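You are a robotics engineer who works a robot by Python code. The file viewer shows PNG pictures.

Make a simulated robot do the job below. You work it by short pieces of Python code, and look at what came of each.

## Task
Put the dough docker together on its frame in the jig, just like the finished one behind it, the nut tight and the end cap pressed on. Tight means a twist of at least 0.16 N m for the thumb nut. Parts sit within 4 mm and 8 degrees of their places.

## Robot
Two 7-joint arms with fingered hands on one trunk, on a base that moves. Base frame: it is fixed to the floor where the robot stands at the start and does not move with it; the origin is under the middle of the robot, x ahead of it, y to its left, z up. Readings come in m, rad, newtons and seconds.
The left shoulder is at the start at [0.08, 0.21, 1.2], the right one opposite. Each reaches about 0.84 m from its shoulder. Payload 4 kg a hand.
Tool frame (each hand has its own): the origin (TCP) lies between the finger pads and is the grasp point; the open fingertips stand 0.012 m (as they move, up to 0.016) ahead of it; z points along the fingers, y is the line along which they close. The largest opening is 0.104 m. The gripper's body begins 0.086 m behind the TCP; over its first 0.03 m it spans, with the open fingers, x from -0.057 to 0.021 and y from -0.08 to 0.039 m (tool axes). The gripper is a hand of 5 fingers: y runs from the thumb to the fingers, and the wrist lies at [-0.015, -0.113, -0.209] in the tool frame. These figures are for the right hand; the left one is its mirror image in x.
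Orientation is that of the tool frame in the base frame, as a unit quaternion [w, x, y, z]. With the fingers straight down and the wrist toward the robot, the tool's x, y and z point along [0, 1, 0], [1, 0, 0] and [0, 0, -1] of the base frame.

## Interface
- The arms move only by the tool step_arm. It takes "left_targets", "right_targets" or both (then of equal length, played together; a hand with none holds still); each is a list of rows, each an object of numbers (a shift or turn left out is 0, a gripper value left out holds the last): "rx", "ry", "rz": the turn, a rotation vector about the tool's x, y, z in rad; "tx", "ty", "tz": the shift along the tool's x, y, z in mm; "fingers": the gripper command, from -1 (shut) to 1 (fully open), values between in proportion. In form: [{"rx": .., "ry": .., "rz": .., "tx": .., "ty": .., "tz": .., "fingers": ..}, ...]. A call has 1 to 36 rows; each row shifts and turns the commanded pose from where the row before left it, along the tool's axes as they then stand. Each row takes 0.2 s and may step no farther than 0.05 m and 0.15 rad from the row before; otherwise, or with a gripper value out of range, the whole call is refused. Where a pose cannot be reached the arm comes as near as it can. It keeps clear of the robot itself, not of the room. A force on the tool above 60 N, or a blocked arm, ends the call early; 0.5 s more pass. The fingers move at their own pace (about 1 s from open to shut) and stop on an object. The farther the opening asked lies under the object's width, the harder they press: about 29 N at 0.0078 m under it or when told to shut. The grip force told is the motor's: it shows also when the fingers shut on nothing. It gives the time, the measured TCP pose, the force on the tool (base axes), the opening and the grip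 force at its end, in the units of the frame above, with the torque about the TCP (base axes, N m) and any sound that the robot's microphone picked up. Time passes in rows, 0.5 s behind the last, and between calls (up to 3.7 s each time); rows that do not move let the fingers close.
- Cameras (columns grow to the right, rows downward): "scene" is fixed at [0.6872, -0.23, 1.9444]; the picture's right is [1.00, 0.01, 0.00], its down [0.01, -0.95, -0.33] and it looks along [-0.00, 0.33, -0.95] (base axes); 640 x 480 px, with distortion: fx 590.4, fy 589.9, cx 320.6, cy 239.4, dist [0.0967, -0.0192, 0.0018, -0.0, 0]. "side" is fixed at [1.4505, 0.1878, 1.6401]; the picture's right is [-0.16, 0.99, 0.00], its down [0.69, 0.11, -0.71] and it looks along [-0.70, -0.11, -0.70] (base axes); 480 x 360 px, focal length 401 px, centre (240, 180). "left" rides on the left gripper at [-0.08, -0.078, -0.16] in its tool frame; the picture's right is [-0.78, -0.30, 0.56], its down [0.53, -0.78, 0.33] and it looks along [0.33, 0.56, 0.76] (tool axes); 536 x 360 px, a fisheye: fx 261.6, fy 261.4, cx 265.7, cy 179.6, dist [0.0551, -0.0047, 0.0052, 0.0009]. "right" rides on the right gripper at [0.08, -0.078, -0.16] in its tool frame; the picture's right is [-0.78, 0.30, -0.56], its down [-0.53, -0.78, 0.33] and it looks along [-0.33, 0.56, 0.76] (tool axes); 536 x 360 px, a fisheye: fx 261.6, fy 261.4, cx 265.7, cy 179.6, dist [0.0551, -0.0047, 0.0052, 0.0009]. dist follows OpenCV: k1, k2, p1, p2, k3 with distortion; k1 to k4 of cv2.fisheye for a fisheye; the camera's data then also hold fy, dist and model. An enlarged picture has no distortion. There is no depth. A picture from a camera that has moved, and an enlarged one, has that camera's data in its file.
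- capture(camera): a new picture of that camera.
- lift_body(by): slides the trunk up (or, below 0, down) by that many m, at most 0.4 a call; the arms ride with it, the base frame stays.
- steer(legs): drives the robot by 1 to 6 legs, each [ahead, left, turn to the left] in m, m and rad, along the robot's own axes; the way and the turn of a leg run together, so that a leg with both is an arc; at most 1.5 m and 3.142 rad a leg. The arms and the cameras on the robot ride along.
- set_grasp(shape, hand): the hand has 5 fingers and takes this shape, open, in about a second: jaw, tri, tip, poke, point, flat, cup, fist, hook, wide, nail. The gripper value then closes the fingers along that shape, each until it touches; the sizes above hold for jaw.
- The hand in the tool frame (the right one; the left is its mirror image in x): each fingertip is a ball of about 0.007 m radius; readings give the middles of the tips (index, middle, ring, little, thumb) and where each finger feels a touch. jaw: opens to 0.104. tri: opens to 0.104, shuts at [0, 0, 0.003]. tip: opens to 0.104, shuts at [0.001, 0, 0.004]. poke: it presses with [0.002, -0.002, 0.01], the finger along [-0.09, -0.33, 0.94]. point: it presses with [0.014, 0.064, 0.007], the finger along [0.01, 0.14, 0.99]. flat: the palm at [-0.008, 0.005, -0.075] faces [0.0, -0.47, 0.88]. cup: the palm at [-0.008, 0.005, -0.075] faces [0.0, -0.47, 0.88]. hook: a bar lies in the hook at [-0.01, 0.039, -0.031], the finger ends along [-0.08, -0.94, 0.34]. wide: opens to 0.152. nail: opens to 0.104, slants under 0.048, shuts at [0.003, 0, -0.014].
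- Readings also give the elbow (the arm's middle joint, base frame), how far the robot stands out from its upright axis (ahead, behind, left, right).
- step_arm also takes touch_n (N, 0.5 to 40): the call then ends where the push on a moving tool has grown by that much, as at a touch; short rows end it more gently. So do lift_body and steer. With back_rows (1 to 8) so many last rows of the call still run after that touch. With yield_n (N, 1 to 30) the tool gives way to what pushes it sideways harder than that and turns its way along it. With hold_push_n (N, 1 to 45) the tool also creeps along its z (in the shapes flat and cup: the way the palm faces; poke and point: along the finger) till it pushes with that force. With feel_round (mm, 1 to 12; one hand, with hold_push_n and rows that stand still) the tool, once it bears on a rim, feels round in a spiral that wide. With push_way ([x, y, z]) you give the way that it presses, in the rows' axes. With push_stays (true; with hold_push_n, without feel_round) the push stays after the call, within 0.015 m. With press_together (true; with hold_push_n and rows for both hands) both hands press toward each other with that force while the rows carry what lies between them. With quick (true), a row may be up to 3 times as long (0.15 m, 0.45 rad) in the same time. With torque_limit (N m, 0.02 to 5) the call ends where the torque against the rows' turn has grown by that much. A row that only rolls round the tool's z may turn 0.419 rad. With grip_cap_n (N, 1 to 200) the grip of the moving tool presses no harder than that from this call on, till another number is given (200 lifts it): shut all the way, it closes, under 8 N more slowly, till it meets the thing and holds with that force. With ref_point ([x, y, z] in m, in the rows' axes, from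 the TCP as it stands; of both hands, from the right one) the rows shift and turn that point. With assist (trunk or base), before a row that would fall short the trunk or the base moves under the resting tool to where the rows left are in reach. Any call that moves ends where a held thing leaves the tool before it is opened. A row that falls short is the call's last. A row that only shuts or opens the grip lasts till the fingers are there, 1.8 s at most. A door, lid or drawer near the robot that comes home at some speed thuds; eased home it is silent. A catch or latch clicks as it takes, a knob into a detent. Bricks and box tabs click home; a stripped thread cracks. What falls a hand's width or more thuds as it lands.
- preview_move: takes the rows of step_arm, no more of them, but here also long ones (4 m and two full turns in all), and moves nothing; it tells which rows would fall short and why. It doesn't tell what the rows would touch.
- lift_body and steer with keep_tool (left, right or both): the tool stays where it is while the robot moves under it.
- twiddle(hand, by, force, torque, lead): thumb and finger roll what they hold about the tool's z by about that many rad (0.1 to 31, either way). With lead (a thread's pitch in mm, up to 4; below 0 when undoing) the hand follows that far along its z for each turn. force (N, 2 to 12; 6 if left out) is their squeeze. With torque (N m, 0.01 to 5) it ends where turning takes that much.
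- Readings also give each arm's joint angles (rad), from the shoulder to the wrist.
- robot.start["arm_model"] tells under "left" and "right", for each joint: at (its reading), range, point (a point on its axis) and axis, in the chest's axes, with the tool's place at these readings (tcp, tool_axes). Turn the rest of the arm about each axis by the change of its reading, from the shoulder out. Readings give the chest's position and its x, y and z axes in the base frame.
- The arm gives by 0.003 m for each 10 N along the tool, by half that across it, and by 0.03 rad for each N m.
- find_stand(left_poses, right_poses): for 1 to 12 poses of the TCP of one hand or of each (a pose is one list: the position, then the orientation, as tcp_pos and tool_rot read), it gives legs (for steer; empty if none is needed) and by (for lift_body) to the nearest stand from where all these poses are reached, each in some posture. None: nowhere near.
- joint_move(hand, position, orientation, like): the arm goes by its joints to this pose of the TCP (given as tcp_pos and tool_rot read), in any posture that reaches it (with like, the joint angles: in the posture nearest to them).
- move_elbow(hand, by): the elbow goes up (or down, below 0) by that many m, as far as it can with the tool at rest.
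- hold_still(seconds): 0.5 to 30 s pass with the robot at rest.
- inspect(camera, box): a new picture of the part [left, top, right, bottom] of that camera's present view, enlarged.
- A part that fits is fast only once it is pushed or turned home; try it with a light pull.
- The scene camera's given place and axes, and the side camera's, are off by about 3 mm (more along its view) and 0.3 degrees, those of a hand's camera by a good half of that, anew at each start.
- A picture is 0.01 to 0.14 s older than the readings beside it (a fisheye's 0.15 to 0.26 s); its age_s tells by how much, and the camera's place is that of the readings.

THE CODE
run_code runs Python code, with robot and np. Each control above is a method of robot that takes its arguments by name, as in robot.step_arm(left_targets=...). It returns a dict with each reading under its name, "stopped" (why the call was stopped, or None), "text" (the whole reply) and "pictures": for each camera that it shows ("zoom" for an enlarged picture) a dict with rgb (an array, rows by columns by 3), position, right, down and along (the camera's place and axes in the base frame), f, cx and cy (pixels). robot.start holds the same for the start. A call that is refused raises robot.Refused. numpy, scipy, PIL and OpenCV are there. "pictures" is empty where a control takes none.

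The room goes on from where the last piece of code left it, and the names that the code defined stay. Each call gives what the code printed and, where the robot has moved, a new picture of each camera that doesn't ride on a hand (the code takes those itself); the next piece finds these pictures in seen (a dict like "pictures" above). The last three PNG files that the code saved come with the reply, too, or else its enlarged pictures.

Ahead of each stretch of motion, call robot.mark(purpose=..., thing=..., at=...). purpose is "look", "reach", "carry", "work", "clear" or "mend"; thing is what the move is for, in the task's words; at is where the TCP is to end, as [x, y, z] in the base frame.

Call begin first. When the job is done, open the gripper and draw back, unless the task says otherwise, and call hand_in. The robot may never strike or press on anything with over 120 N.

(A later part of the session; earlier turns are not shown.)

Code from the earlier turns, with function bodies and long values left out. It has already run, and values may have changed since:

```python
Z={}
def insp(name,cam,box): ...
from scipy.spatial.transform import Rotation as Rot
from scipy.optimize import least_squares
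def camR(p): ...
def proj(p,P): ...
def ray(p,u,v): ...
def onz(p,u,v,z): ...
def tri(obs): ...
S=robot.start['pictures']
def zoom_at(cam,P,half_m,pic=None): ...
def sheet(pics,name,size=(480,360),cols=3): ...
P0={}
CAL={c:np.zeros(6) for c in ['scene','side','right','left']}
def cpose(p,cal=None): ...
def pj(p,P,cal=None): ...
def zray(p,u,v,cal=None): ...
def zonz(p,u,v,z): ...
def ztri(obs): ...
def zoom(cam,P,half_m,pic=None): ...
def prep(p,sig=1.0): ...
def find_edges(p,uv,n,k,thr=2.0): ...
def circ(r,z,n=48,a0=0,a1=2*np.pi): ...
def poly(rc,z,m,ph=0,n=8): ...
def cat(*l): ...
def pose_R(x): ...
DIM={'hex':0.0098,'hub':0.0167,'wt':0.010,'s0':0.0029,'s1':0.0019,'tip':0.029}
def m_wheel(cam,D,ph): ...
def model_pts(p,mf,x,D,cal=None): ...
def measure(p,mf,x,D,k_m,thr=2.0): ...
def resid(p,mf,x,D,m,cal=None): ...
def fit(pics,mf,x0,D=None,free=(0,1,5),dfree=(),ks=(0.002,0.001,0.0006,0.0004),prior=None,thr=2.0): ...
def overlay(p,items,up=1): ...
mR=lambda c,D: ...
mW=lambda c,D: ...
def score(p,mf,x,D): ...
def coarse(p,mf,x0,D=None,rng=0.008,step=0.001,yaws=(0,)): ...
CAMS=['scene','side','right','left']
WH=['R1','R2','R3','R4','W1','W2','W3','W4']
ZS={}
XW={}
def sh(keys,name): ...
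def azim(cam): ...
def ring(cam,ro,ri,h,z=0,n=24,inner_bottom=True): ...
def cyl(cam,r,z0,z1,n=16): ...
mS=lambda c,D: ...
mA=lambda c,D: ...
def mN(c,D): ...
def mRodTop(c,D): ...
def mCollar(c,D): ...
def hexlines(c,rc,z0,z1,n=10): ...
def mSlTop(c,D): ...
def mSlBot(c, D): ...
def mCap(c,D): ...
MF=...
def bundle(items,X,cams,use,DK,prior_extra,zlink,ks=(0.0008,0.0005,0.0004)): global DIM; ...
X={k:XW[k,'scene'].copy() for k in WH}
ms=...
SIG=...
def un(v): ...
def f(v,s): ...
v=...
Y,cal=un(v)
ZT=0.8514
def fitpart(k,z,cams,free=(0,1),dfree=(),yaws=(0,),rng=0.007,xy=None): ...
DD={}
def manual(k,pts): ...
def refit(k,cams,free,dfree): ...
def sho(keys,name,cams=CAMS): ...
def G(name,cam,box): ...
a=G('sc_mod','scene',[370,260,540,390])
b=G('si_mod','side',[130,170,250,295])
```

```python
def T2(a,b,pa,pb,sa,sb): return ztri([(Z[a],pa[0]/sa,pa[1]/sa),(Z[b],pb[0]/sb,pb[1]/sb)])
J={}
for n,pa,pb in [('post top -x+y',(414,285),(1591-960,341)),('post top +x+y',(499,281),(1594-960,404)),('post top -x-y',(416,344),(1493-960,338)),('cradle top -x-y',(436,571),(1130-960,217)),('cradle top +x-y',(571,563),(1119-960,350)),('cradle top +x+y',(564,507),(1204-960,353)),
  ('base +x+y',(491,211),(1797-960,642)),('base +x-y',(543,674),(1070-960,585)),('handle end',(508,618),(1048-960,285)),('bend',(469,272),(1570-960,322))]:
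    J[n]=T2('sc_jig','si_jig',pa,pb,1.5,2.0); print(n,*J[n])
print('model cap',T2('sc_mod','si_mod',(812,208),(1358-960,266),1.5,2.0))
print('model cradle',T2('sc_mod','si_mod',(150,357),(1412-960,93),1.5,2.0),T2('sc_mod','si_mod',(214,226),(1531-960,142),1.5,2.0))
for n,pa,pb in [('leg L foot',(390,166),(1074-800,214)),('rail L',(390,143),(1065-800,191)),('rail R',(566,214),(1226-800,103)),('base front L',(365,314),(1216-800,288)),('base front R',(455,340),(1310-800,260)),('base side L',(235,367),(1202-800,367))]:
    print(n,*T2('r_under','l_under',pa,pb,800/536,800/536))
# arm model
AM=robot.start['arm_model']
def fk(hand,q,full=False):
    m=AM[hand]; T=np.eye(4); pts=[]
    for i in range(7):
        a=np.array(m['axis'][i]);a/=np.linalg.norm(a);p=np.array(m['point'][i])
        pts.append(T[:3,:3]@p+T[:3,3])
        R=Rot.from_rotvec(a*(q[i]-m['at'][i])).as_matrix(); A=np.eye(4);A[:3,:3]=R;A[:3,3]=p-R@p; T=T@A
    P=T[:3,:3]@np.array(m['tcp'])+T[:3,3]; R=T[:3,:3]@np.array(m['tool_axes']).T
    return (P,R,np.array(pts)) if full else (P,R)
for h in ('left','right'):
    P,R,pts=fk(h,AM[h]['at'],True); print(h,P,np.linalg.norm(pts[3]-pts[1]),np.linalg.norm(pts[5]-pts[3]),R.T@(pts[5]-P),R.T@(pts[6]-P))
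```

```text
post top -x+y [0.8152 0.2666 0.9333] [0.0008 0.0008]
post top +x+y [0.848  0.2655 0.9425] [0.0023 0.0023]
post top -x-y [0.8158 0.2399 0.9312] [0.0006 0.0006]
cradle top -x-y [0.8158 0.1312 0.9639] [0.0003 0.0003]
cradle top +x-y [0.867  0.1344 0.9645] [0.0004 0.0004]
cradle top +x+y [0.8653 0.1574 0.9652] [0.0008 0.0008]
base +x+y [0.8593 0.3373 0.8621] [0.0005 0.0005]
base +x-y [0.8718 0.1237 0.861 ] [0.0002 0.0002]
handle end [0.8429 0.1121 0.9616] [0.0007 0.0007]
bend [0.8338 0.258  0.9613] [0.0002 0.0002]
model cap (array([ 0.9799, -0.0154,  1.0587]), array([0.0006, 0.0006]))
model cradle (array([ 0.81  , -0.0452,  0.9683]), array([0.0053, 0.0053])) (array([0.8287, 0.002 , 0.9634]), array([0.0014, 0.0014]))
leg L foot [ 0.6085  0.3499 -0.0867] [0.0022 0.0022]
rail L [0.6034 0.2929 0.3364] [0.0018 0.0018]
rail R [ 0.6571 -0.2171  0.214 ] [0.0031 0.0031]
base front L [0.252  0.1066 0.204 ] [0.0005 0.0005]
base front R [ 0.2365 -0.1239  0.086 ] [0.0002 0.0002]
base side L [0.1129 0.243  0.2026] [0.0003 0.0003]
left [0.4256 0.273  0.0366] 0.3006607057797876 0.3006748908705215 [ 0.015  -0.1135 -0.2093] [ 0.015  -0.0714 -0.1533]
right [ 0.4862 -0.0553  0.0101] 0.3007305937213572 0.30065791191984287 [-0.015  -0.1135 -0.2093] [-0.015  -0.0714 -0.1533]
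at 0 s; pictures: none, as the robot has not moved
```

```python
R0=np.array([[0,1,0],[1,0,0],[0,0,-1.]]).T
def ori(hand,yaw,tilt=0,pitch=0):
    return Rot.from_euler('z',yaw,degrees=True).as_matrix()@R0@Rot.from_euler('x',pitch,degrees=True).as_matrix()@Rot.from_euler('y',(-tilt if hand=='left' else tilt),degrees=True).as_matrix()
def quat(R): q=Rot.from_matrix(R).as_quat(); return [float(q[3]),float(q[0]),float(q[1]),float(q[2])]
def q2R(q): return Rot.from_quat([q[1],q[2],q[3],q[0]]).as_matrix()
def ik(hand,P,R,base,q0=None):
    Rb=Rot.from_euler('z',base[2]).as_matrix(); c=np.array([base[0],base[1],base[3]])
    Pc=Rb.T@(np.array(P)-c); Rc=Rb.T@R; rg=np.array(AM[hand]['range']); mid=rg.mean(1); hw=(rg[:,1]-rg[:,0])/2
    best=None
    for s in ([q0] if q0 is not None else [AM[hand]['at'],[0.5,0.6,-0.5,1.4,0.8,-1.2,0.5] if hand=='left' else [0.5,0.6,0.5,1.4,-0.8,-1.2,-0.5]]):
        s=np.clip(s,rg[:,0]+1e-3,rg[:,1]-1e-3)
        def f(q):
            p,r=fk(hand,q); return np.r_[(p-Pc)*100,Rot.from_matrix(r@Rc.T).as_rotvec()*20,0.1*((q-mid)/hw)**3]
        o=least_squares(f,s,bounds=(rg[:,0],rg[:,1]),max_nfev=60)
        if best is None or o.cost<best.cost: best=o
    p,r,pts=fk(hand,best.x,True)
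    return best.x,np.linalg.norm(p-Pc),pts@Rb.T+c
ROD=X['rodtop'][:3].copy()
LP=[('wa1',X['wa1'][:3],3,25),('R1',X['R1'][:3],0,25),('R2',X['R2'][:3],0,25),('S1',X['S1'][:3],0,25),('W1',X['W1'][:3],-10,25),('W2',X['W2'][:3],-50,25),('S2',X['S2'][:3],-80,25),('S4',X['S4'][:3],-40,25),('rod hi',ROD+[0,0,0.03],0,25),('rod lo',ROD-[0,0,0.155],0,25)]
RP=[('sl',X['sltop'][:3]-[0,0,0.012],0,0),('sl hi',ROD+[0,0,0.13],30,0),('S3',X['S3'][:3],0,0),('W3',X['W3'][:3],10,0),('S5',X['S5'][:3],0,0),('S7',X['S7'][:3],0,0),('W4',X['W4'][:3],0,0),('R3',X['R3'][:3],0,0),('cap',X['cap'][:3],-10,0),('rod',ROD,30,0)]
for base in [(0.30,0.15,0.0,1.25),(0.30,0.15,0.0,1.2)]:
    print(base)
    for h,L in (('left',LP),('right',RP)):
        for n,P,yw,tl in L:
            q,e,pts=ik(h,P,ori(h,yw,tl),base); print(' ',h,n,np.round(q,2),round(e*1000,1),np.round(pts[3],2))
print(robot.find_stand(left_poses=[[*map(float,P),*quat(ori('left',y,t))] for n,P,y,t in LP],right_poses=[[*map(float,P),*quat(ori('right',y,t))] for n,P,y,t in RP])['text'])
```

```text
(0.3, 0.15, 0.0, 1.25)
  left wa1 [ 0.16 -0.56 -0.23  2.18  0.24 -0.95  0.12] 0.0 [0.2  0.33 1.01]
  left R1 [ 0.61 -0.41 -0.15  2.11  0.59 -1.29 -0.38] 0.0 [0.26 0.28 0.98]
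  left R2 [ 0.27 -0.07 -0.23  1.88  0.39 -1.16  0.07] 0.0 [0.34 0.35 0.95]
  left S1 [ 0.23 -0.1  -0.58  1.89  0.09 -1.05  0.46] 0.0 [0.33 0.36 0.95]
  left W1 [ 0.37  0.94 -0.6   0.6   1.09 -0.94 -0.31] 0.0 [0.59 0.45 1.06]
  left W2 [-0.    1.23  1.11  0.03 -0.28 -1.05 -1.05] 34.5 [0.66 0.34 1.14]
  left S2 [-0.04  1.24  1.05  0.03 -0.32 -1.41 -1.38] 24.8 [0.66 0.33 1.14]
  left S4 [-0.15  1.23  1.14  0.03 -0.3  -0.78 -0.82] 48.1 [0.65 0.3  1.14]
  left rod hi [ 0.98  1.27 -1.26  1.79  1.18 -1.18  0.87] 0.0 [0.52 0.61 1.16]
  left rod lo [ 0.82  0.42 -0.88  1.63  0.62 -1.17  0.26] 0.0 [0.44 0.45 0.97]
  right sl [-0.4   1.18  1.21  1.13 -0.68 -1.19 -0.68] 0.0 [0.62 0.06 1.13]
  right sl hi [-1.06  1.46  0.74  1.1  -0.81 -1.6  -0.25] 0.0 [0.51 0.2  1.2 ]
  right S3 [-0.75  0.42  0.62  1.49 -0.32 -1.2   0.11] 0.0 [0.45 0.02 0.97]
  right W3 [-0.58  0.76  0.67  1.03 -0.34 -1.03 -0.18] 0.0 [0.53 0.06 1.02]
  right S5 [ 0.38  0.01  0.11  1.9   0.29 -1.33 -0.48] 0.0 [ 0.36 -0.05  0.95]
  right S7 [ 0.31  0.78 -0.12  0.87  0.24 -1.02 -0.26] 0.0 [ 0.56 -0.12  1.02]
  right W4 [-0.23 -0.25  0.31  2.1   0.11 -1.22 -0.06] 0.0 [ 0.29 -0.08  0.96]
  right R3 [-0.02 -0.15 -0.42  2.02 -0.32 -1.3   0.41] 0.0 [ 0.32 -0.07  0.96]
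  right cap [-0.12  1.03  0.81  0.61 -0.57 -0.85 -0.18] 0.0 [ 0.62 -0.02  1.09]
  right rod [-1.03  1.08  0.63  1.22 -0.54 -1.47 -0.17] 0.0 [0.5  0.17 1.1 ]
(0.3, 0.15, 0.0, 1.2)
  left wa1 [ 0.17 -0.5  -0.27  2.32  0.18 -1.14  0.21] 0.0 [0.22 0.34 0.95]
  left R1 [ 0.04 -0.35  0.28  2.25  0.62 -1.35 -0.09] 0.0 [0.26 0.35 0.93]
  left R2 [ 0.35  0.01 -0.32  1.99  0.37 -1.33  0.16] 0.0 [0.36 0.36 0.9 ]
  left S1 [-0.26 -0.01 -0.13  2.01  0.09 -1.24  0.54] 0.0 [0.36 0.37 0.9 ]
  left W1 [ 0.46  1.   -0.78  0.74  1.16 -0.99 -0.15] 0.0 [0.59 0.48 1.03]
  left W2 [ 0.01  1.31  1.06  0.03 -0.26 -1.14 -0.99] 27.6 [0.66 0.34 1.11]
  left S2 [-0.04  1.31  1.02  0.03 -0.29 -1.51 -1.32] 19.0 [0.66 0.33 1.11]
  left S4 [-0.14  1.3   1.1   0.03 -0.3  -0.87 -0.76] 39.2 [0.66 0.3  1.11]
  left rod hi [ 0.95  1.4  -1.17  1.76  1.29 -1.25  0.9 ] 0.0 [0.53 0.61 1.14]
  left rod lo [ 0.97  0.68 -1.18  1.71  0.77 -1.17  0.52] 0.0 [0.47 0.52 0.96]
  right sl [-0.41  1.31  1.24  1.16 -0.8  -1.25 -0.7 ] 0.0 [0.63 0.07 1.12]
  right sl hi [-1.01  1.57  0.67  1.   -0.8  -1.67 -0.21] 0.0 [0.53 0.2  1.19]
  right S3 [-0.94  0.61  0.93  1.58 -0.46 -1.28 -0.08] 0.0 [0.46 0.08 0.95]
  right W3 [-0.61  0.83  0.69  1.12 -0.38 -1.16 -0.21] 0.0 [0.54 0.07 0.99]
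  right S5 [ 0.64  0.1  -0.16  2.    0.29 -1.51 -0.41] 0.0 [ 0.38 -0.07  0.9 ]
  right S7 [-0.17  1.03  1.05  0.97 -0.43 -1.12 -0.71] 0.0 [ 0.62 -0.    1.04]
  right W4 [-0.44 -0.16  0.54  2.21  0.12 -1.43 -0.05] 0.0 [ 0.32 -0.08  0.91]
  right R3 [ 0.3  -0.05 -0.77  2.13 -0.3  -1.51  0.39] 0.0 [ 0.35 -0.07  0.9 ]
  right cap [-0.19  1.12  0.96  0.72 -0.68 -0.95 -0.26] 0.0 [0.63 0.01 1.06]
  right rod [-1.09  1.25  0.76  1.2  -0.7  -1.5  -0.24] 0.0 [0.5  0.19 1.09]
legs: None
by: None
at 0 s; pictures: scene, side
```

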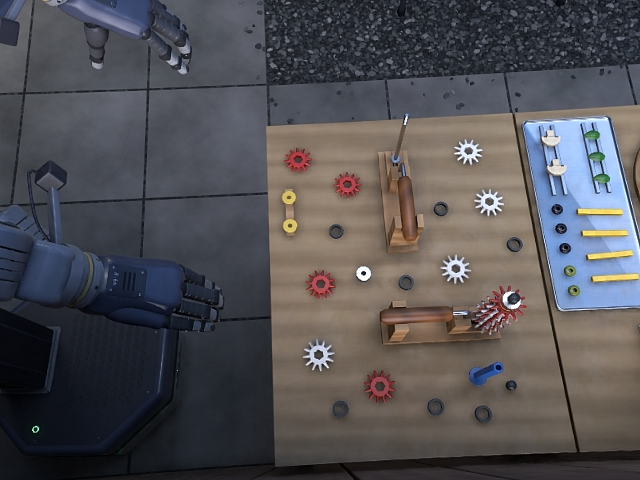

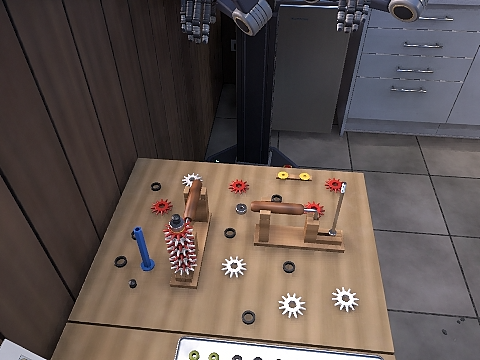

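```python
robot.mark(purpose='reach',thing='first washer',at=[0.620,0.234,0.86])
r=robot.set_grasp(shape='tip',hand='left'); print(r['text']); LAST=r
a=G('h1','left',[100,60,400,360]); b=G('h2','scene',[60,0,220,110]); c=G('h3','side',[300,0,440,80])
sheet([a,b,c],'a.png',size=(700,600),cols=3)
```

```text
time: 0.9
left_tcp_pos: [0.431, 0.2768, 1.2337]
left_tool_rot: [-0.001, 0.708, 0.707, -0.003]
left_ft_force: [-0.1, -0.8, 0.7]
left_ft_torque: [-0.02, 0.0, -0.01]
left_width: 0.1033
left_grip_force: 0.1
left_shape: tip
left_fingertips: [[-0.0002, 0.0584, 0.0035], [0.0086, -0.003, -0.0421], [0.0251, -0.0066, -0.05], [0.0361, -0.0091, -0.0553], [-0.0004, -0.0587, 0.0022]]
left_joint angles: [1.0, 1.682, -0.611, 1.77, 1.403, -2.014, 0.648]
left_elbow: [0.2304, 0.4685, 1.2187]
right_tcp_pos: [0.4915, -0.0518, 1.209]
right_tool_rot: [0.0, 0.707, 0.707, -0.002]
right_ft_force: [-0.4, -0.8, 0.0]
right_ft_torque: [-0.01, 0.01, 0.0]
right_width: 0.1037
right_grip_force: 0.1
right_shape: jaw
right_fingertips: [[0.006, 0.0577, 0.0033], [-0.0109, 0.0588, 0.0037], [-0.0284, 0.0593, 0.0001], [-0.0437, 0.0573, -0.019], [-0.0001, -0.0588, 0.0022]]
right_joint angles: [-0.89, 1.491, 0.527, 1.578, -1.063, -2.014, -0.302]
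right_elbow: [0.2557, 0.0285, 1.1588]
trunk travel left (down, up): [-0.575, 0.265]
robot x, y, heading: [0.0003, 0.0031, 0.003]
stands out: [0.569, 0.27, 0.546, 0.299]
chest position: [0.0023, 0.0017, 1.2004]
chest axes: [[1.0, 0.0, -0.0024], [0.0, 1.0, -0.0015], [0.0024, 0.0015, 1.0]]
at 1 s; pictures: scene, side
```

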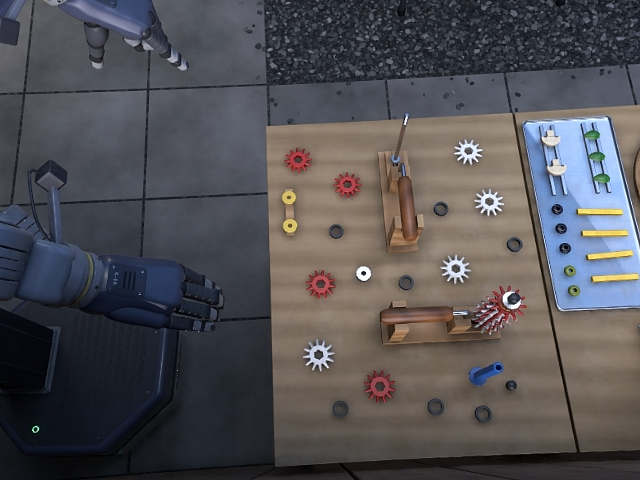

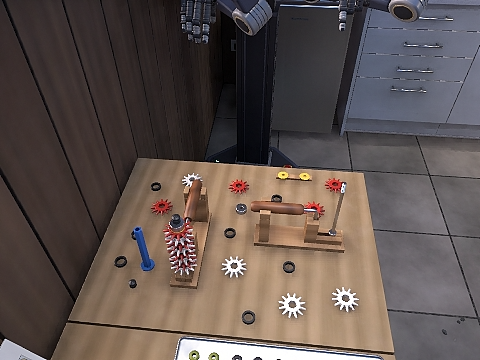

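View /workdir/runs/start0/a.png

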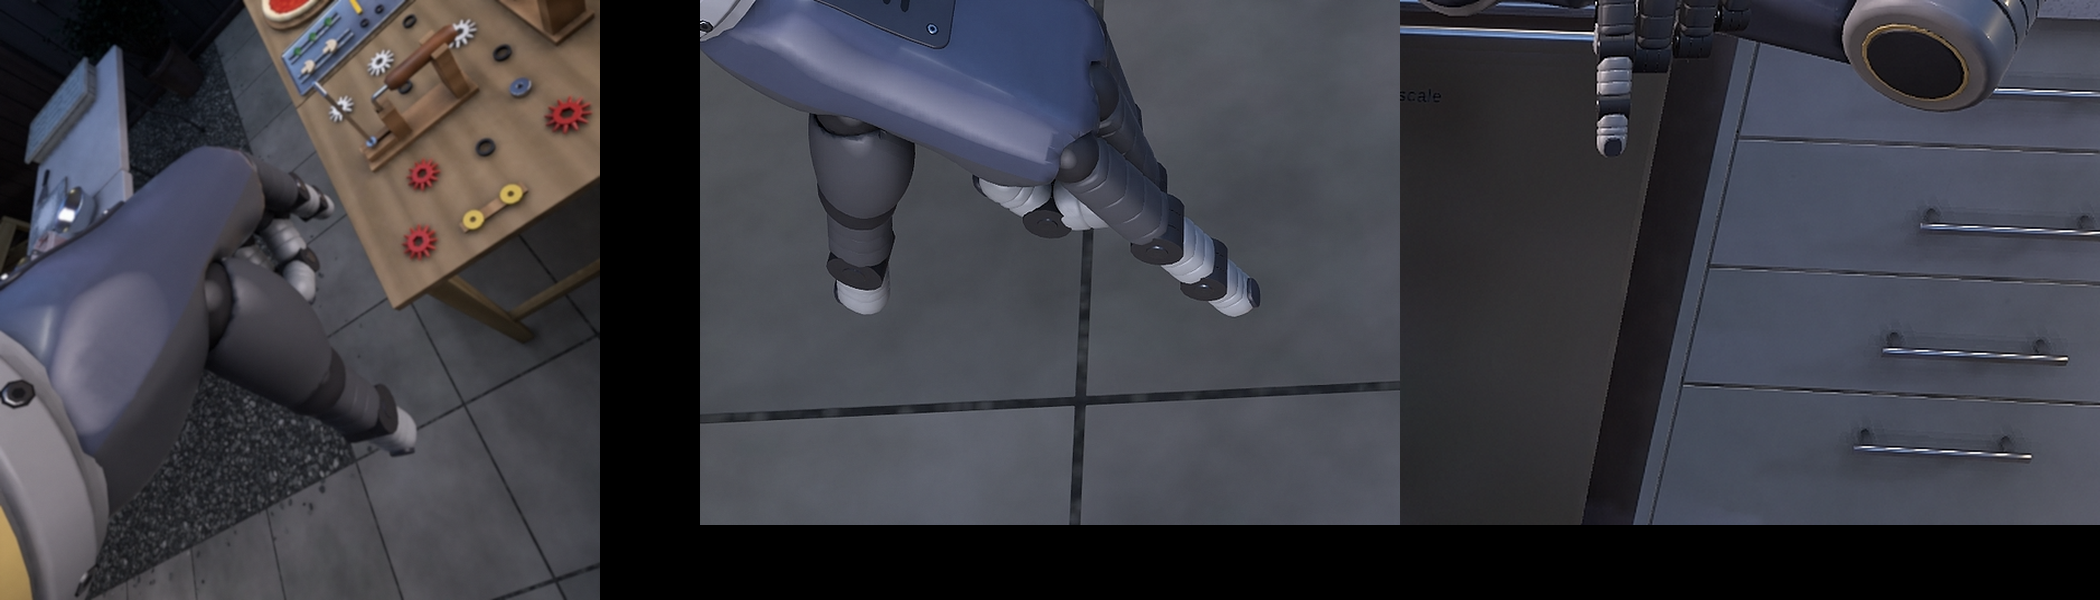

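```python
Pl=np.array(LAST['left_tcp_pos']); Rl=q2R(LAST['left_tool_rot'])
def ontool(p,u,v,xt):
    C,d=zray(p,u,v); C=Rl.T@(C-Pl); d=Rl.T@d; return C+d*(xt-C[0])/d[0]
s=700/640
for n,u,v,xt in [('MCP',1077,160,-0.010),('PIP',1160,238,-0.005),('DIP',1205,280,-0.002),('tip',1235,297,0),('th base',860,130,-0.005),('th mcp',860,205,-0.003),('th ip',858,265,0),('th tip',862,293,0),('mid PIP',1150,185,0.01),('mid DIP',1050,222,0.008),('palm edge',950,155,-0.012),('back',1100,40,0.045)]:
    print(n,ontool(Z['h2'],(u-700)/s,v/s,xt))
def capsule(a,b,r,n=None):
    a,b=np.array(a,float),np.array(b,float); n=n or int(np.linalg.norm(b-a)/(0.6*r))+2
    return np.c_[a+(b-a)*np.linspace(0,1,n)[:,None],np.full(n,r)]
def hand_sph(hand,w):
    h=w/2+0.007
    L=[capsule([0,h,0.003],[0.004,max(h+0.004,0.036),-0.035],0.008),capsule([0.004,max(h+0.004,0.036),-0.035],[0.009,0.018,-0.075],0.010),
       capsule([0,-h,0.003],[0.002,-max(h+0.004,0.045),-0.03],0.009),capsule([0.002,-max(h+0.004,0.045),-0.03],[0.002,-0.052,-0.085],0.017)]
    for x,dz in ((-0.010,0),(-0.027,-0.006),(-0.044,-0.012)):
        L+=[capsule([x,-0.003,-0.042+dz],[x,0.014,-0.026+dz],0.008),capsule([x,0.014,-0.026+dz],[x,0.032,-0.042+dz],0.009),capsule([x,0.032,-0.042+dz],[x,0.018,-0.078+dz],0.010)]
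    for x in (0.003,-0.018,-0.040): L.append(capsule([x,0.012,-0.088],[-0.015+0.6*(x+0.015),-0.062,-0.135],0.018))
    L+=[capsule([-0.015,-0.0714,-0.1533],[-0.015,-0.1135,-0.2093],0.043),np.array([[0.085,-0.086,-0.171,0.026]]),capsule([0.085,-0.086,-0.171],[0.02,-0.09,-0.175],0.012)]
    A=np.vstack(L)
    if hand=='left': A[:,0]*=-1
    return A
def sd_caps(P,a,b,r):
    a,b=np.array(a,float),np.array(b,float); t=np.clip((P-a)@(b-a)/((b-a)@(b-a)),0,1); return np.linalg.norm(P-a-t[:,None]*(b-a),axis=1)-r
def sd_box(P,c,h,yaw):
    Q=np.abs((P-c)@Rot.from_euler('z',yaw,degrees=True).as_matrix())-h; return np.linalg.norm(np.maximum(Q,0),axis=1)+np.minimum(Q.max(1),0)
def sd_cyl(P,c,r,z0,z1):
    Q=np.c_[np.hypot(P[:,0]-c[0],P[:,1]-c[1])-r,np.maximum(z0-P[:,2],P[:,2]-z1)]; return np.linalg.norm(np.maximum(Q,0),axis=1)+np.minimum(Q.max(1),0)
MROD=np.array([0.9799,-0.0154])
def jig(P,o,yaw):
    Rz=Rot.from_euler('z',yaw,degrees=True).as_matrix(); L=lambda u,z:np.r_[o[:2],0]+Rz@[u,0,z]
    return np.min([sd_box(P,L(0.076,0.857),[0.108,0.031,0.006],yaw),sd_box(P,L(0.005,0.87),[0.036,0.017,0.013],yaw),sd_box(P,L(0.053,0.895),[0.014,0.017,0.04],yaw),sd_box(P,L(0.161,0.91),[0.012,0.026,0.055],yaw),
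       sd_caps(P,L(0.083,0.9615),L(0.182,0.9615),0.0145),sd_caps(P,L(0.046,0.9615),L(0.08,0.9615),0.004),sd_caps(P,L(0.044,0.9),L(0.044,0.96),0.004)],0)
ST=dict(sleeve_on=False,sleeve_tab=True,top=0.8891)
def obst(P,skip=()):
    d={'jig':jig(P,ROD,-86.5),'mjig':jig(P,MROD,183.5),'model':np.minimum(sd_cyl(P,MROD,0.03,0.88,1.03),sd_cyl(P,MROD,0.015,0.88,1.068)),'wall':P[:,1]-(-0.268+0.059*(P[:,0]-0.61)),
       'rod':sd_cyl(P,ROD,0.004,0.88,1.0535),'card':sd_box(P,[1.27,-0.15,0.93],[0.11,0.13,0.09],3)}
    if ST['sleeve_on']: d['rod']=np.minimum(d['rod'],sd_cyl(P,ROD,0.0093,0.88,1.025)); d['stack']=sd_cyl(P,ROD,0.029,0.88,ST['top'])
    if ST['sleeve_tab']: d['sleeve']=sd_cyl(P,X['sltop'],0.0095,0.85,0.984)
    return {k:v for k,v in d.items() if k not in skip}
def clear(hand,P,R,w,elbow=None,skip=()):
    A=hand_sph(hand,w); Q=A[:,:3]@R.T+P; r=A[:,3]
    if elbow is not None:
        F=capsule(R@[0.015 if hand=='left' else -0.015,-0.1135,-0.2093]+P,elbow,0.052); Q=np.vstack([Q,F[:,:3]]); r=np.r_[r,F[:,3]]
    d={k:(v-r).min() for k,v in obst(Q,skip).items()}; k=min(d,key=d.get); return d[k],k
ST.update(sleeve_on=True,sleeve_tab=False,top=0.96)
def survey(base,keys,tilts=(25,13)):
    for k in keys:
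        for h in ('left','right'):
            sh=np.array([base[0],base[1],base[3]])+Rot.from_euler('z',base[2]).apply([0.077,0.21 if h=='left' else -0.21,0]); out=[]
            for t in tilts:
                ok=[]
                for yw in range(-90,91,10):
                    R=ori(h,yw,t); P=np.r_[X[k][:2],0.862]; wr=P+R@[0.015 if h=='left' else -0.015,-0.1135,-0.2093]
                    if np.linalg.norm(wr-sh)>0.588: continue
                    el=(wr+sh)/2-[0,0,np.sqrt(0.3**2-np.linalg.norm(wr-sh)**2/4)*0.8]
                    c,_=clear(h,P,R,0.07 if k[0] in 'WR' else 0.04,el)
                    if c>0.008: ok.append(yw)
                out.append(f't{t}:{ok}')
            print(k,h,*out)
survey((0.32,0.15,0,1.2),['W1','W2','W3','W4','R1','R2','R3','R4','S1','S2','S3','S4','S5','S6','S7','nut','cap'],(25,13,0))
```

```text
MCP [-0.01    0.0314 -0.0731]
PIP [-0.005   0.0447 -0.0304]
DIP [-0.002   0.0526 -0.0053]
tip [0.     0.0594 0.0062]
th base [-0.005  -0.0298 -0.0792]
th mcp [-0.003  -0.0428 -0.0426]
th ip [ 0.     -0.0555 -0.009 ]
th tip [ 0.     -0.0593  0.0055]
mid PIP [ 0.01    0.0417 -0.0361]
mid DIP [ 0.008   0.007  -0.0205]
palm edge [-0.012  -0.0037 -0.0774]
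back [ 0.045   0.0288 -0.0584]
W1 left t25:[-30, -20, -10, 0, 10, 20] t13:[-50, -40, -30, -20, -10, 0, 10] t0:[-70, -60, -50, -20, -10]
W1 right t25:[0, 10] t13:[] t0:[]
W2 left t25:[50, 60, 70, 80] t13:[30, 40, 50, 60, 70] t0:[20, 30, 40]
W2 right t25:[-50, -40, -30, -20, -10, 0, 10] t13:[-30, -20, -10, 0, 10, 20] t0:[0, 10, 20, 30]
W3 left t25:[-20] t13:[-50, -40, -30] t0:[-80, -70, -60, -50, -40, -30, 10, 20, 30]
W3 right t25:[] t13:[-20] t0:[-80, -70, -60, -50, -10, 0, 10, 20, 30, 40, 50]
W4 left t25:[-80, -70, -60, -50, -40, -30, -20, -10, 0, 10, 20, 30, 40, 50, 60, 70, 80] t13:[-90, -80, -70, -60, -50, -40, -30, -20, -10, 0, 10, 20, 30, 40, 50, 60, 70] t0:[-90, -80, -70, -60, -50, -40, -30, -20, -10, 0, 10, 20, 30, 40, 50, 60]
W4 right t25:[-90, -80, -70, -60, -50, -40, -30, -20, -10, 0, 10, 90] t13:[-90, -80, -70, -60, -50, -40, -30, -20, -10, 0, 10, 20, 30, 40, 50, 80, 90] t0:[-90, -80, -70, -60, -50, -40, -30, -20, -10, 0, 10, 20, 30, 40, 50, 60, 70, 80, 90]
R1 left t25:[-90, -80, -70, -60, -50, -40, -30, -20, -10, 0, 10, 20, 30, 40, 50, 60, 70, 80, 90] t13:[-90, -80, -70, -60, -50, -40, -30, -20, -10, 0, 10, 20, 30, 40, 50, 60, 70, 80, 90] t0:[-90, -80, -70, -60, -50, -40, -30, -20, -10, 0, 10, 20, 30, 40, 50, 60, 70, 80, 90]
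R1 right t25:[-90, -80, -70, -60, -50, -40, -30, -20, -10, 0, 10, 20, 30, 40, 50, 60, 70, 80, 90] t13:[-90, -80, -70, -60, -50, -40, -30, -20, -10, 0, 10, 20, 30, 40, 50, 60, 70, 80, 90] t0:[-90, -80, -70, -60, -50, -40, -30, -20, -10, 0, 10, 20, 30, 40, 50, 60, 70, 80, 90]
R2 left t25:[-10, 0, 10, 20, 30, 40, 50, 60, 70, 80, 90] t13:[-10, 0, 10, 20, 30, 40, 50, 60, 70, 80, 90] t0:[-90, -80, -70, -60, -50, -40, -30, -20, -10, 0, 10, 20, 30, 40, 50, 60, 70, 80, 90]
R2 right t25:[-90, -80, -70, -60, -50, -40, -30, -20, -10, 0, 10, 20, 30] t13:[-90, -80, -70, -60, -50, -40, -30, -20, -10, 0, 10, 20, 30, 40] t0:[-90, -80, -70, -60, -50, -40, -30, -20, -10, 0, 10, 20, 30, 40, 50, 60, 70, 80, 90]
R3 left t25:[-90, -80, -70, -60, -50, -40, -30, -20, -10, 0, 10, 20, 30, 40, 50, 60, 70, 80, 90] t13:[-90, -80, -70, -60, -50, -40, -30, -20, -10, 0, 10, 20, 30, 40, 50, 60, 70, 80, 90] t0:[-90, -80, -70, -60, -50, -40, -30, -20, -10, 0, 10, 20, 30, 40, 50, 60, 70, 80, 90]
R3 right t25:[-90, -80, -70, -60, -50, -40, -30, -20, -10, 0, 10, 20, 30, 40, 50, 60, 70] t13:[-90, -80, -70, -60, -50, -40, -30, -20, -10, 0, 10, 20, 30, 40, 50, 60, 70, 80, 90] t0:[-90, -80, -70, -60, -50, -40, -30, -20, -10, 0, 10, 20, 30, 40, 50, 60, 70, 80, 90]
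R4 left t25:[30, 40, 50] t13:[30] t0:[-60, -50, -40, -30, -20, -10, 0]
R4 right t25:[-90, -80, -70, -60, -50, -40, -30, -20] t13:[-90, -80, -70, -60, -50, -40, -30, -20, -10, 0] t0:[-90, -80, -70, -60, -50, -40, -30, -20, -10, 0, 10, 20, 30]
S1 left t25:[-60, -50, -40, -30, -20, -10, 0, 10, 20, 30, 40, 50, 60, 70, 80, 90] t13:[-80, -70, -60, -50, -40, -30, -20, -10, 0, 10, 20, 30, 40, 50, 60, 70, 80, 90] t0:[-90, -80, -70, -60, -50, -40, -30, -20, -10, 0, 10, 20, 30, 40, 50, 60, 70, 80, 90]
S1 right t25:[-90, -80, -70, -60, -50, -40, -30, -20, -10, 0, 10, 20, 30, 40, 50, 60, 70, 80] t13:[-90, -80, -70, -60, -50, -40, -30, -20, -10, 0, 10, 20, 30, 40, 50, 60, 70, 80, 90] t0:[-90, -80, -70, -60, -50, -40, -30, -20, -10, 0, 10, 20, 30, 40, 50, 60, 70, 80, 90]
S2 left t25:[] t13:[] t0:[70, 80, 90]
S2 right t25:[40, 50] t13:[40, 50, 60, 70] t0:[50, 60, 70, 80, 90]
S3 left t25:[] t13:[] t0:[]
S3 right t25:[-80] t13:[] t0:[]
S4 left t25:[20, 30, 40, 50] t13:[0, 10, 20] t0:[]
S4 right t25:[-50, -40, -30, -20, -10] t13:[-30, -20, -10, 0] t0:[]
S5 left t25:[-60, -50, -40, -30, -20, -10, 0, 10, 20, 30, 40] t13:[-90, -80, -70, -60, -50, -40, -30, -20, -10, 0, 10] t0:[-90, -80, -70, -60, -50, -40, -30, -20]
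S5 right t25:[-90, -80, -70, -60, -50, -40] t13:[-90, -80, -70, -60, -50, -40, -30, -20] t0:[-90, -80, -70, -60, -50, -40, -30, -20, -10, 0, 10]
S6 left t25:[] t13:[] t0:[]
S6 right t25:[-80, -70, -60, -50, -40] t13:[-90, -80, -70, -60, -50, -40, -30, -20] t0:[-60, -50, -40, -30, -20, -10, 0, 10]
S7 left t25:[] t13:[] t0:[]
S7 right t25:[-80, -70] t13:[-90, -80, -70, -60] t0:[-20, -10, 0]
nut left t25:[10, 20, 30, 40, 50, 60, 70, 80, 90] t13:[0, 10, 20, 30, 40, 50, 60, 70, 80, 90] t0:[-90, -80, -70, -60, -50, -40, -30, -20, -10, 0, 10, 20, 30, 40, 50, 60, 70, 80, 90]
nut right t25:[-90, -80, -70, -60, -50, -40, -30, -20, -10] t13:[-90, -80, -70, -60, -50, -40, -30, -20, -10, 0, 10, 20, 30] t0:[-90, -80, -70, -60, -50, -40, -30, -20, -10, 0, 10, 20, 30, 40, 50, 60, 70, 80]
cap left t25:[] t13:[] t0:[]
cap right t25:[-40, -30, -20] t13:[-10, 0] t0:[10, 20]
at 1 s; pictures: none, as the robot has not moved
```

```python
robot.mark(purpose='reach',thing='first washer',at=[0.620,0.234,0.86])
r=robot.steer(legs=[[0.315,0.166,0.0]]); print(r['stopped'],r['robot x, y, heading'])
r=robot.lift_body(by=0.07); print(r['stopped'])
robot.mark(purpose='reach',thing='sleeve',at=[0.966,-0.110,0.975])
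r=robot.set_grasp(shape='tip',hand='right'); print(r['text']); LAST=r
```

```text
None [0.318, 0.1674, 0.004]
None
time: 6.1
left_tcp_pos: [0.7466, 0.4444, 1.3022]
left_tool_rot: [-0.002, 0.706, 0.708, -0.001]
left_ft_force: [0.0, 0.3, -0.2]
left_ft_torque: [0.0, 0.01, -0.06]
left_width: 0.1039
left_grip_force: 0.0
left_shape: tip
left_fingertips: [[-0.001, 0.0588, 0.0019], [0.0097, -0.0032, -0.0473], [0.0245, -0.0083, -0.055], [0.0361, -0.0088, -0.061], [0.0002, -0.0601, 0.0022]]
left_joint angles: [1.0, 1.676, -0.614, 1.778, 1.4, -2.012, 0.649]
left_elbow: [0.5455, 0.6345, 1.2872]
right_tcp_pos: [0.8073, 0.1167, 1.2771]
right_tool_rot: [0.0, 0.706, 0.708, -0.002]
right_ft_force: [0.6, -0.2, 0.8]
right_ft_torque: [0.03, -0.05, 0.0]
right_width: 0.1032
right_grip_force: 0.1
right_shape: tip
right_fingertips: [[0.0014, 0.0574, 0.0029], [-0.0085, -0.0034, -0.0459], [-0.0253, -0.0066, -0.0511], [-0.0372, -0.0099, -0.0563], [-0.0001, -0.0588, 0.0022]]
right_joint angles: [-0.892, 1.48, 0.529, 1.587, -1.061, -2.012, -0.3]
right_elbow: [0.5729, 0.1934, 1.2282]
trunk travel left (down, up): [-0.645, 0.195]
robot x, y, heading: [0.318, 0.1674, 0.004]
stands out: [0.559, 0.27, 0.546, 0.299]
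chest position: [0.3196, 0.168, 1.2726]
chest axes: [[1.0, 0.0016, -0.0024], [-0.0016, 1.0, -0.0015], [0.0024, 0.0015, 1.0]]
at 6 s; pictures: scene, side
```

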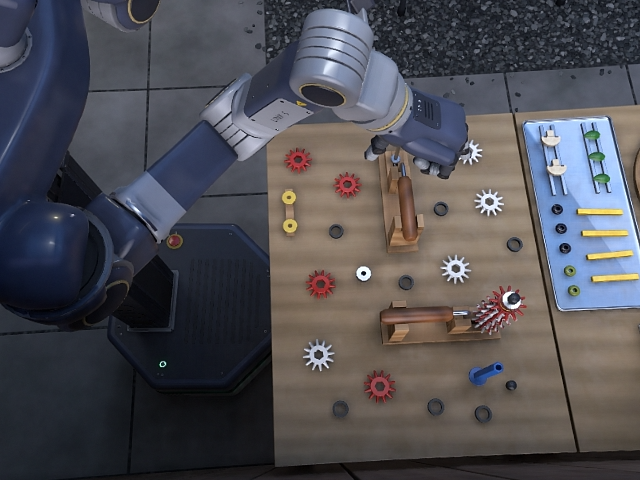

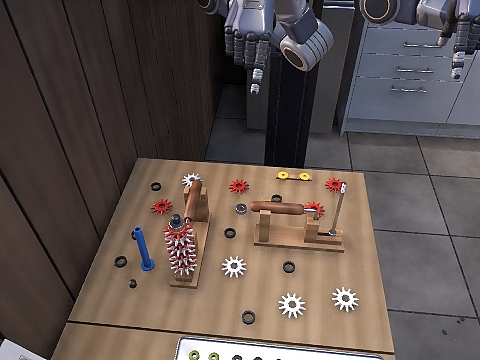

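```python
CUR={}
def cap(c):
    r=robot.capture(camera=c); CUR[c]=r['pictures'][c]; return CUR[c]
cap('left');cap('right')
print({k:v for k,v in CUR['left'].items() if k!='rgb'})
a=G('h4','side',[215,10,305,100]); b=G('h5','scene',[350,70,490,185])
sheet([CUR['left'],CUR['right'],a,b],'v1.png',size=(900,620),cols=2)
def vis(c,P,m=15):
    uv=proj(CUR[c],P)[0]; return m<uv[0]<536-m and m<uv[1]<360-m and (np.array(P)-CUR[c]['position'])@CUR[c]['along']>0
for c in ('left','right'):
    for k in WH+['S1','S2','S3','S4','S5','S6','S7']:
        if not vis(c,X[k][:3]): continue
        z=zoom(c,X[k][:3],0.04,CUR[c])
        x=coarse(z,MF[k],X[k],rng=0.01); x,D,q,_=fit([z],MF[k],x,free=(0,1),ks=(0.001,0.0006,0.0004))
        print(c,k,(x-X[k])[:2]*1000,q)
```

```text
{'position': array([0.6703, 0.3638, 1.4643]), 'right': array([-0.2974, -0.7776, -0.5539]), 'down': array([-0.7793,  0.5329, -0.3298]), 'along': array([ 0.5516,  0.3336, -0.7645]), 'f': 261.6, 'cx': 265.7, 'cy': 179.6, 'fy': 261.4, 'dist': array([ 0.0551, -0.0047,  0.0052,  0.0009]), 'model': 'fisheye', 'age_s': 0.244}
left R1 [-1.8414  1.6765] [(122, 144, 0.047)]
left R2 [-1.647   1.8727] [(125, 144, 0.049)]
left W1 [-1.888   2.3315] [(119, 144, 0.068)]
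left W2 [-1.7158  2.505 ] [(111, 144, 0.081)]
left W3 [-1.3768  2.4214] [(123, 144, 0.078)]
left S1 [-1.4459  1.782 ] [(87, 92, 0.043)]
left S2 [-1.6437  2.3023] [(87, 92, 0.043)]
left S3 [-1.2412  2.1417] [(85, 92, 0.04)]
left S4 [-1.6572  2.6385] [(71, 92, 0.073)]
right R1 [0.3497 1.2347] [(142, 144, 0.036)]
right R2 [0.4928 1.23  ] [(144, 144, 0.033)]
right R3 [0.4822 1.1305] [(137, 144, 0.027)]
right R4 [0.5754 1.2107] [(66, 144, 0.054)]
right W1 [0.6225 1.2435] [(140, 144, 0.035)]
right W2 [0.6223 1.1877] [(139, 144, 0.041)]
right W3 [0.5796 1.1524] [(134, 144, 0.041)]
right S1 [0.5361 1.1634] [(63, 92, 0.101)]
right S2 [0.5622 1.2185] [(76, 92, 0.07)]
right S3 [0.5631 1.1701] [(83, 92, 0.041)]
right S4 [0.5817 1.1848] [(87, 92, 0.048)]
right S5 [0.5415 1.0867] [(84, 92, 0.053)]
right S6 [-10.5459   8.7188] [(10, 92, 0.155)]
right S7 [0.6355 1.0823] [(10, 92, 0.048)]
at 6 s; pictures: v1.png
```

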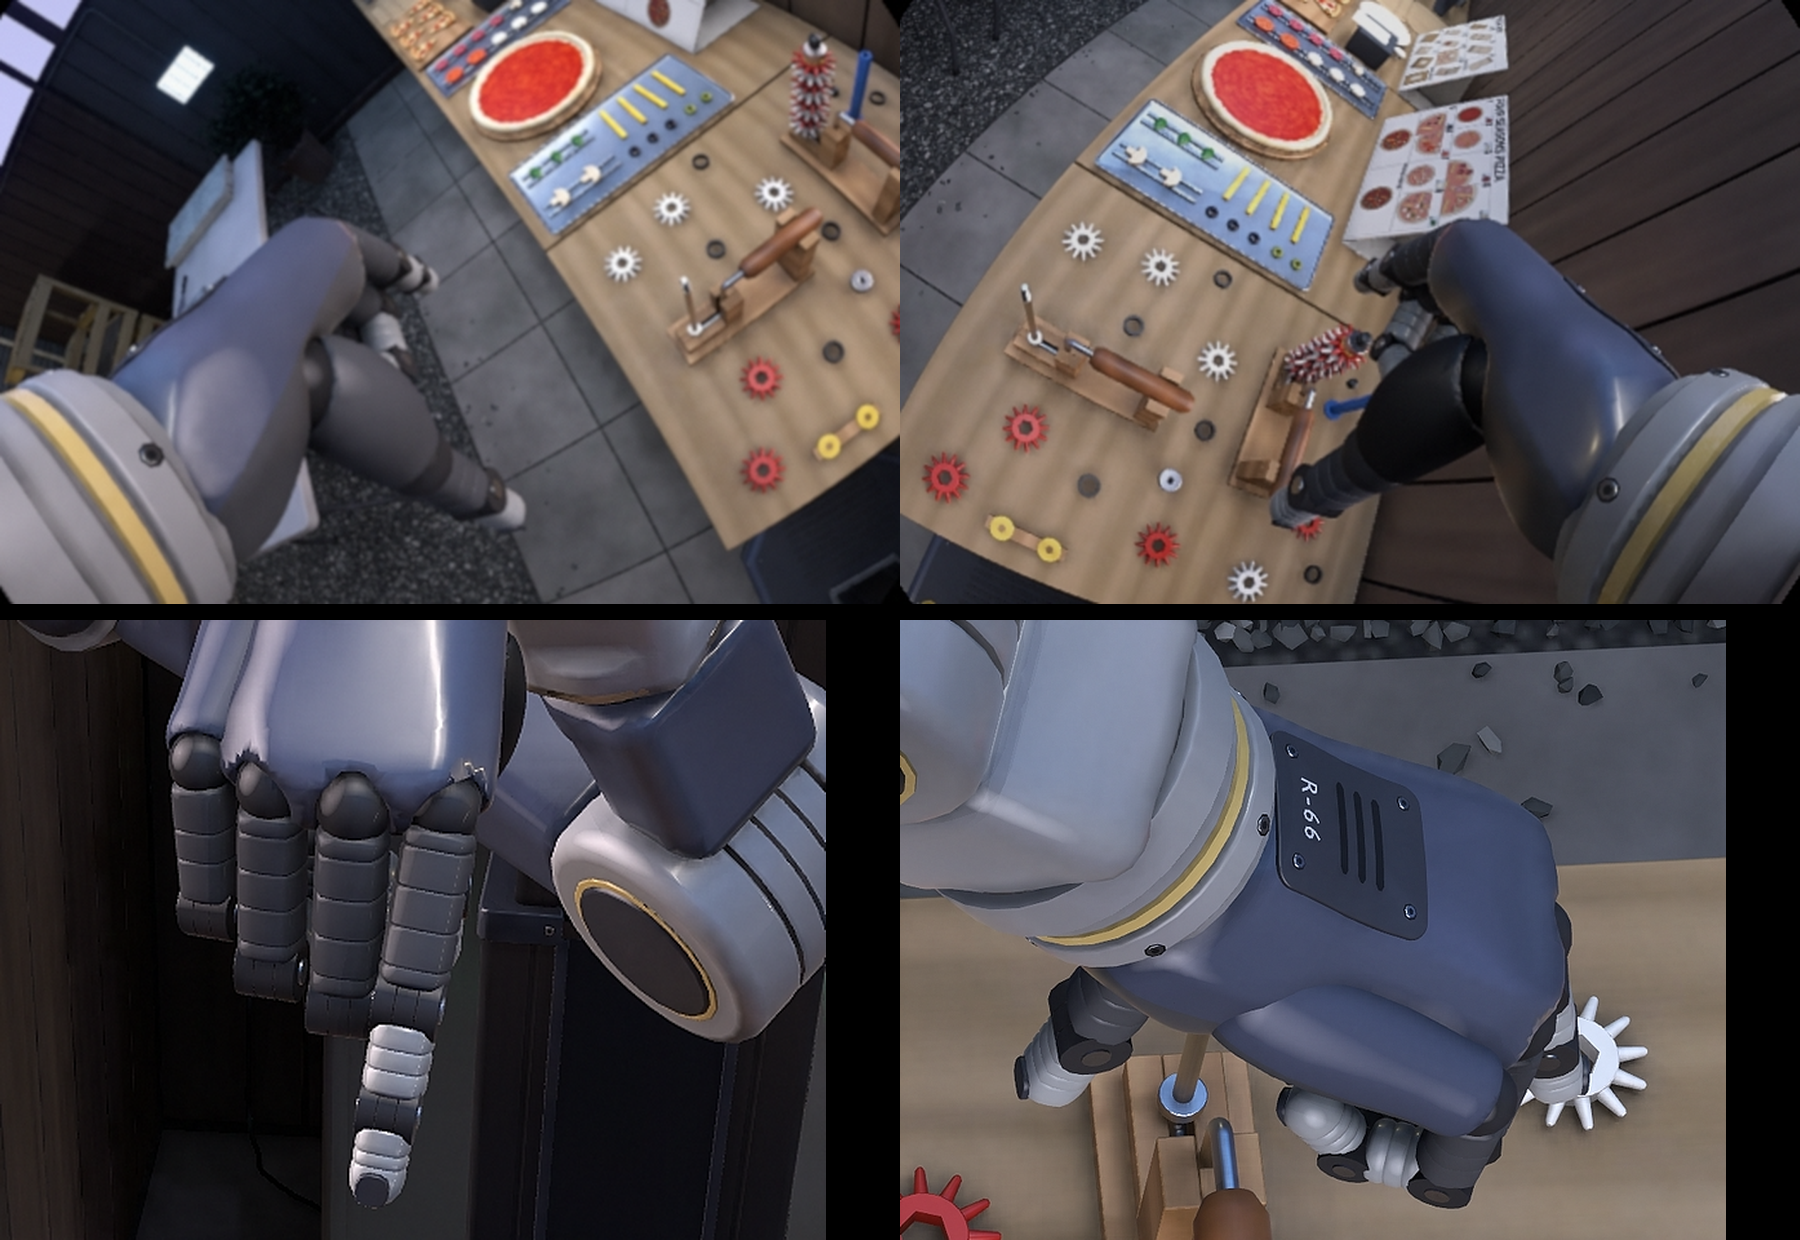

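```python
def hand_sph(hand,w):
    h=w/2+0.007; pip=0.036+0.009*min(w/0.104,1)
    L=[capsule([0,h,0.003],[0.005,pip,-0.031],0.008),capsule([0.005,pip,-0.031],[0.010,0.030,-0.073],0.010),
       capsule([0,-h,0.003],[0.003,-0.028-0.15*w,-0.04],0.010),capsule([0.003,-0.028-0.15*w,-0.04],[0.005,-0.03,-0.08],0.016)]
    for x,dz in ((-0.010,0),(-0.027,-0.006),(-0.044,-0.012)):
        L+=[capsule([x,-0.003,-0.042+dz],[x,0.010,-0.022+dz],0.008),capsule([x,0.010,-0.022+dz],[x,0.038,-0.034+dz],0.009),capsule([x,0.038,-0.034+dz],[x,0.028,-0.076+dz],0.010)]
    for x in (0.005,-0.018,-0.041): L.append(capsule([x,0.018,-0.085],[-0.015+0.6*(x+0.015),-0.05,-0.125],0.017))
    L+=[capsule([-0.015,-0.0714,-0.1533],[-0.015,-0.1135,-0.2093],0.045),np.array([[0.085,-0.086,-0.171,0.026]]),capsule([0.085,-0.086,-0.171],[0.02,-0.09,-0.175],0.012)]
    A=np.vstack(L)
    if hand=='left': A[:,0]*=-1
    return A
def rd(hand,r=None):
    r=LAST if r is None else r; return np.array(r[hand+'_tcp_pos']),q2R(r[hand+'_tool_rot'])
CMD={h:[*rd(h),0.104] for h in ('left','right')}
def plan(hand,wps,smooth=3,start=None):
    """wps: (P,R,width,speed m/row); returns list of (P,R,w) per row"""
    P,R,w=CMD[hand] if start is None else start; Rref=R
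    keys=[np.r_[P,0,0,0,w]]; ts=[0.]; Rp=R
    for Pn,Rn,wn,v in wps:
        Rn=Rp if Rn is None else Rn; wn=keys[-1][6] if wn is None else wn
        k=np.r_[Pn,Rot.from_matrix(Rn@Rref.T).as_rotvec(),wn]
        dt=max(np.linalg.norm(k[:3]-keys[-1][:3])/v,Rot.from_matrix(Rp.T@Rn).magnitude()/0.11,abs(k[6]-keys[-1][6])/0.02,0.3)
        keys.append(k); ts.append(ts[-1]+dt); Rp=Rn
    keys=np.array(keys); ts=np.array(ts); n=int(np.ceil(ts[-1]+smooth-1-1e-6)); n=max(n,1); ts*= (n-(smooth-1))/ts[-1] if n>smooth-1 else 1
    out=[]
    for i in range(1,n+1):
        tt=i-np.linspace(0,smooth-1,21); k=np.array([np.interp(tt,ts,keys[:,j]).mean() for j in range(7)])
        out.append((k[:3],Rot.from_rotvec(k[3:6]).as_matrix()@Rref,k[6]))
    return out
def torows(hand,poses,start=None):
    P,R,w=CMD[hand] if start is None else start; rows=[]
    for Pn,Rn,wn in poses:
        t=R.T@(Pn-P)*1000; a=Rot.from_matrix(R.T@Rn).as_rotvec()
        rows.append(dict(tx=float(t[0]),ty=float(t[1]),tz=float(t[2]),rx=float(a[0]),ry=float(a[1]),rz=float(a[2]),fingers=float(np.clip(wn/0.052-1,-1,1)))); P,R=Pn,Rn
    return rows
def pathclear(hand,poses,skip=(),w=None):
    c=[clear(hand,P,R,ww if w is None else w,None,skip) for P,R,ww in poses]; i=int(np.argmin([a[0] for a in c])); return (round(c[i][0]*1000,1),c[i][1],i,len(poses))
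def brief(r,hands):
    s=f"t={r['time']} stopped={r['stopped']}"
    for h in hands:
        P,R=rd(h,r); e=Rot.from_matrix(R@CMD[h][1].T).as_rotvec()
        s+=f"\n {h}: P={P} P-cmd={np.round((P-CMD[h][0])*1000,1)} rot-cmd={np.round(e*1000,1)} F={r[h+'_ft_force']} w={r[h+'_width']} grip={r[h+'_grip_force']} elbow={r[h+'_elbow']}"
    for ln in r['text'].split('\n'):
        if any(a in ln.lower() for a in ('sound','touch','short','heard','feel','felt')): s+='\n  > '+ln
    print(s)
def run(left=None,right=None,quiet=False,**kw):
    global LAST
    pl={h:list(p) for h,p in (('left',left),('right',right)) if p is not None}; n=max(len(p) for p in pl.values())
    for h in pl: pl[h]+= [pl[h][-1]]*(n-len(pl[h]))
    r=robot.step_arm(**{h+'_targets':torows(h,p) for h,p in pl.items()},**kw); LAST=r
    for h,p in pl.items():
        CMD[h]=list(p[-1])
    if not quiet or r['stopped']: brief(r,pl)
    return r
def preview(hand,poses,start=None):
    return robot.preview_move(**{hand+'_targets':torows(hand,poses,start)})['text']
ST.update(sleeve_on=False,sleeve_tab=True)
WA=X['wa1'][:3]
pl=plan('left',[(np.array([0.72,0.36,1.06]),ori('left',3,18),0.06,0.04),(WA+[0,0,0.035],ori('left',3,25),0.042,0.03)])
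SL=X['sltop'][:3]
print('sleeve corner yaw',np.degrees(X['sltop'][5]),np.degrees(X['slbot'][5]))
pr=plan('right',[(np.array([0.93,-0.10,1.17]),ori('right',-1.5,12),0.06,0.035),(SL+[0,0,0.03],ori('right',-1.5,12),0.04,0.025)])
print(pathclear('left',pl),pathclear('right',pr))
print(preview('left',pl)); print(preview('right',pr))
for t in (0,6,12,18): print(t,clear('right',SL-[0,0,0.008],ori('right',-1.5,t),0.04,None,('sleeve',)))
```

```text
sleeve corner yaw 28.278867927840338 28.996780713217397
(np.float64(82.0), 'rod', 7, 17) (np.float64(22.2), 'sleeve', 16, 17)
every row is in reach
left fingertips at the last pose, as now bent (base frame): [[0.678, 0.231, 0.897], [0.615, 0.258, 0.937], [0.609, 0.276, 0.938], [0.609, 0.288, 0.938], [0.56, 0.226, 0.897]]
every row is in reach
right fingertips at the last pose, as now bent (base frame): [[1.023, -0.113, 1.012], [0.961, -0.131, 1.058], [0.957, -0.148, 1.061], [0.954, -0.16, 1.062], [0.906, -0.111, 1.013]]
0 (np.float64(0.04946048798218245), 'model')
6 (np.float64(0.05570339899224926), 'model')
12 (np.float64(0.043433195020455104), 'wall')
18 (np.float64(0.022717388274310454), 'wall')
at 6 s; pictures: scene, side
```

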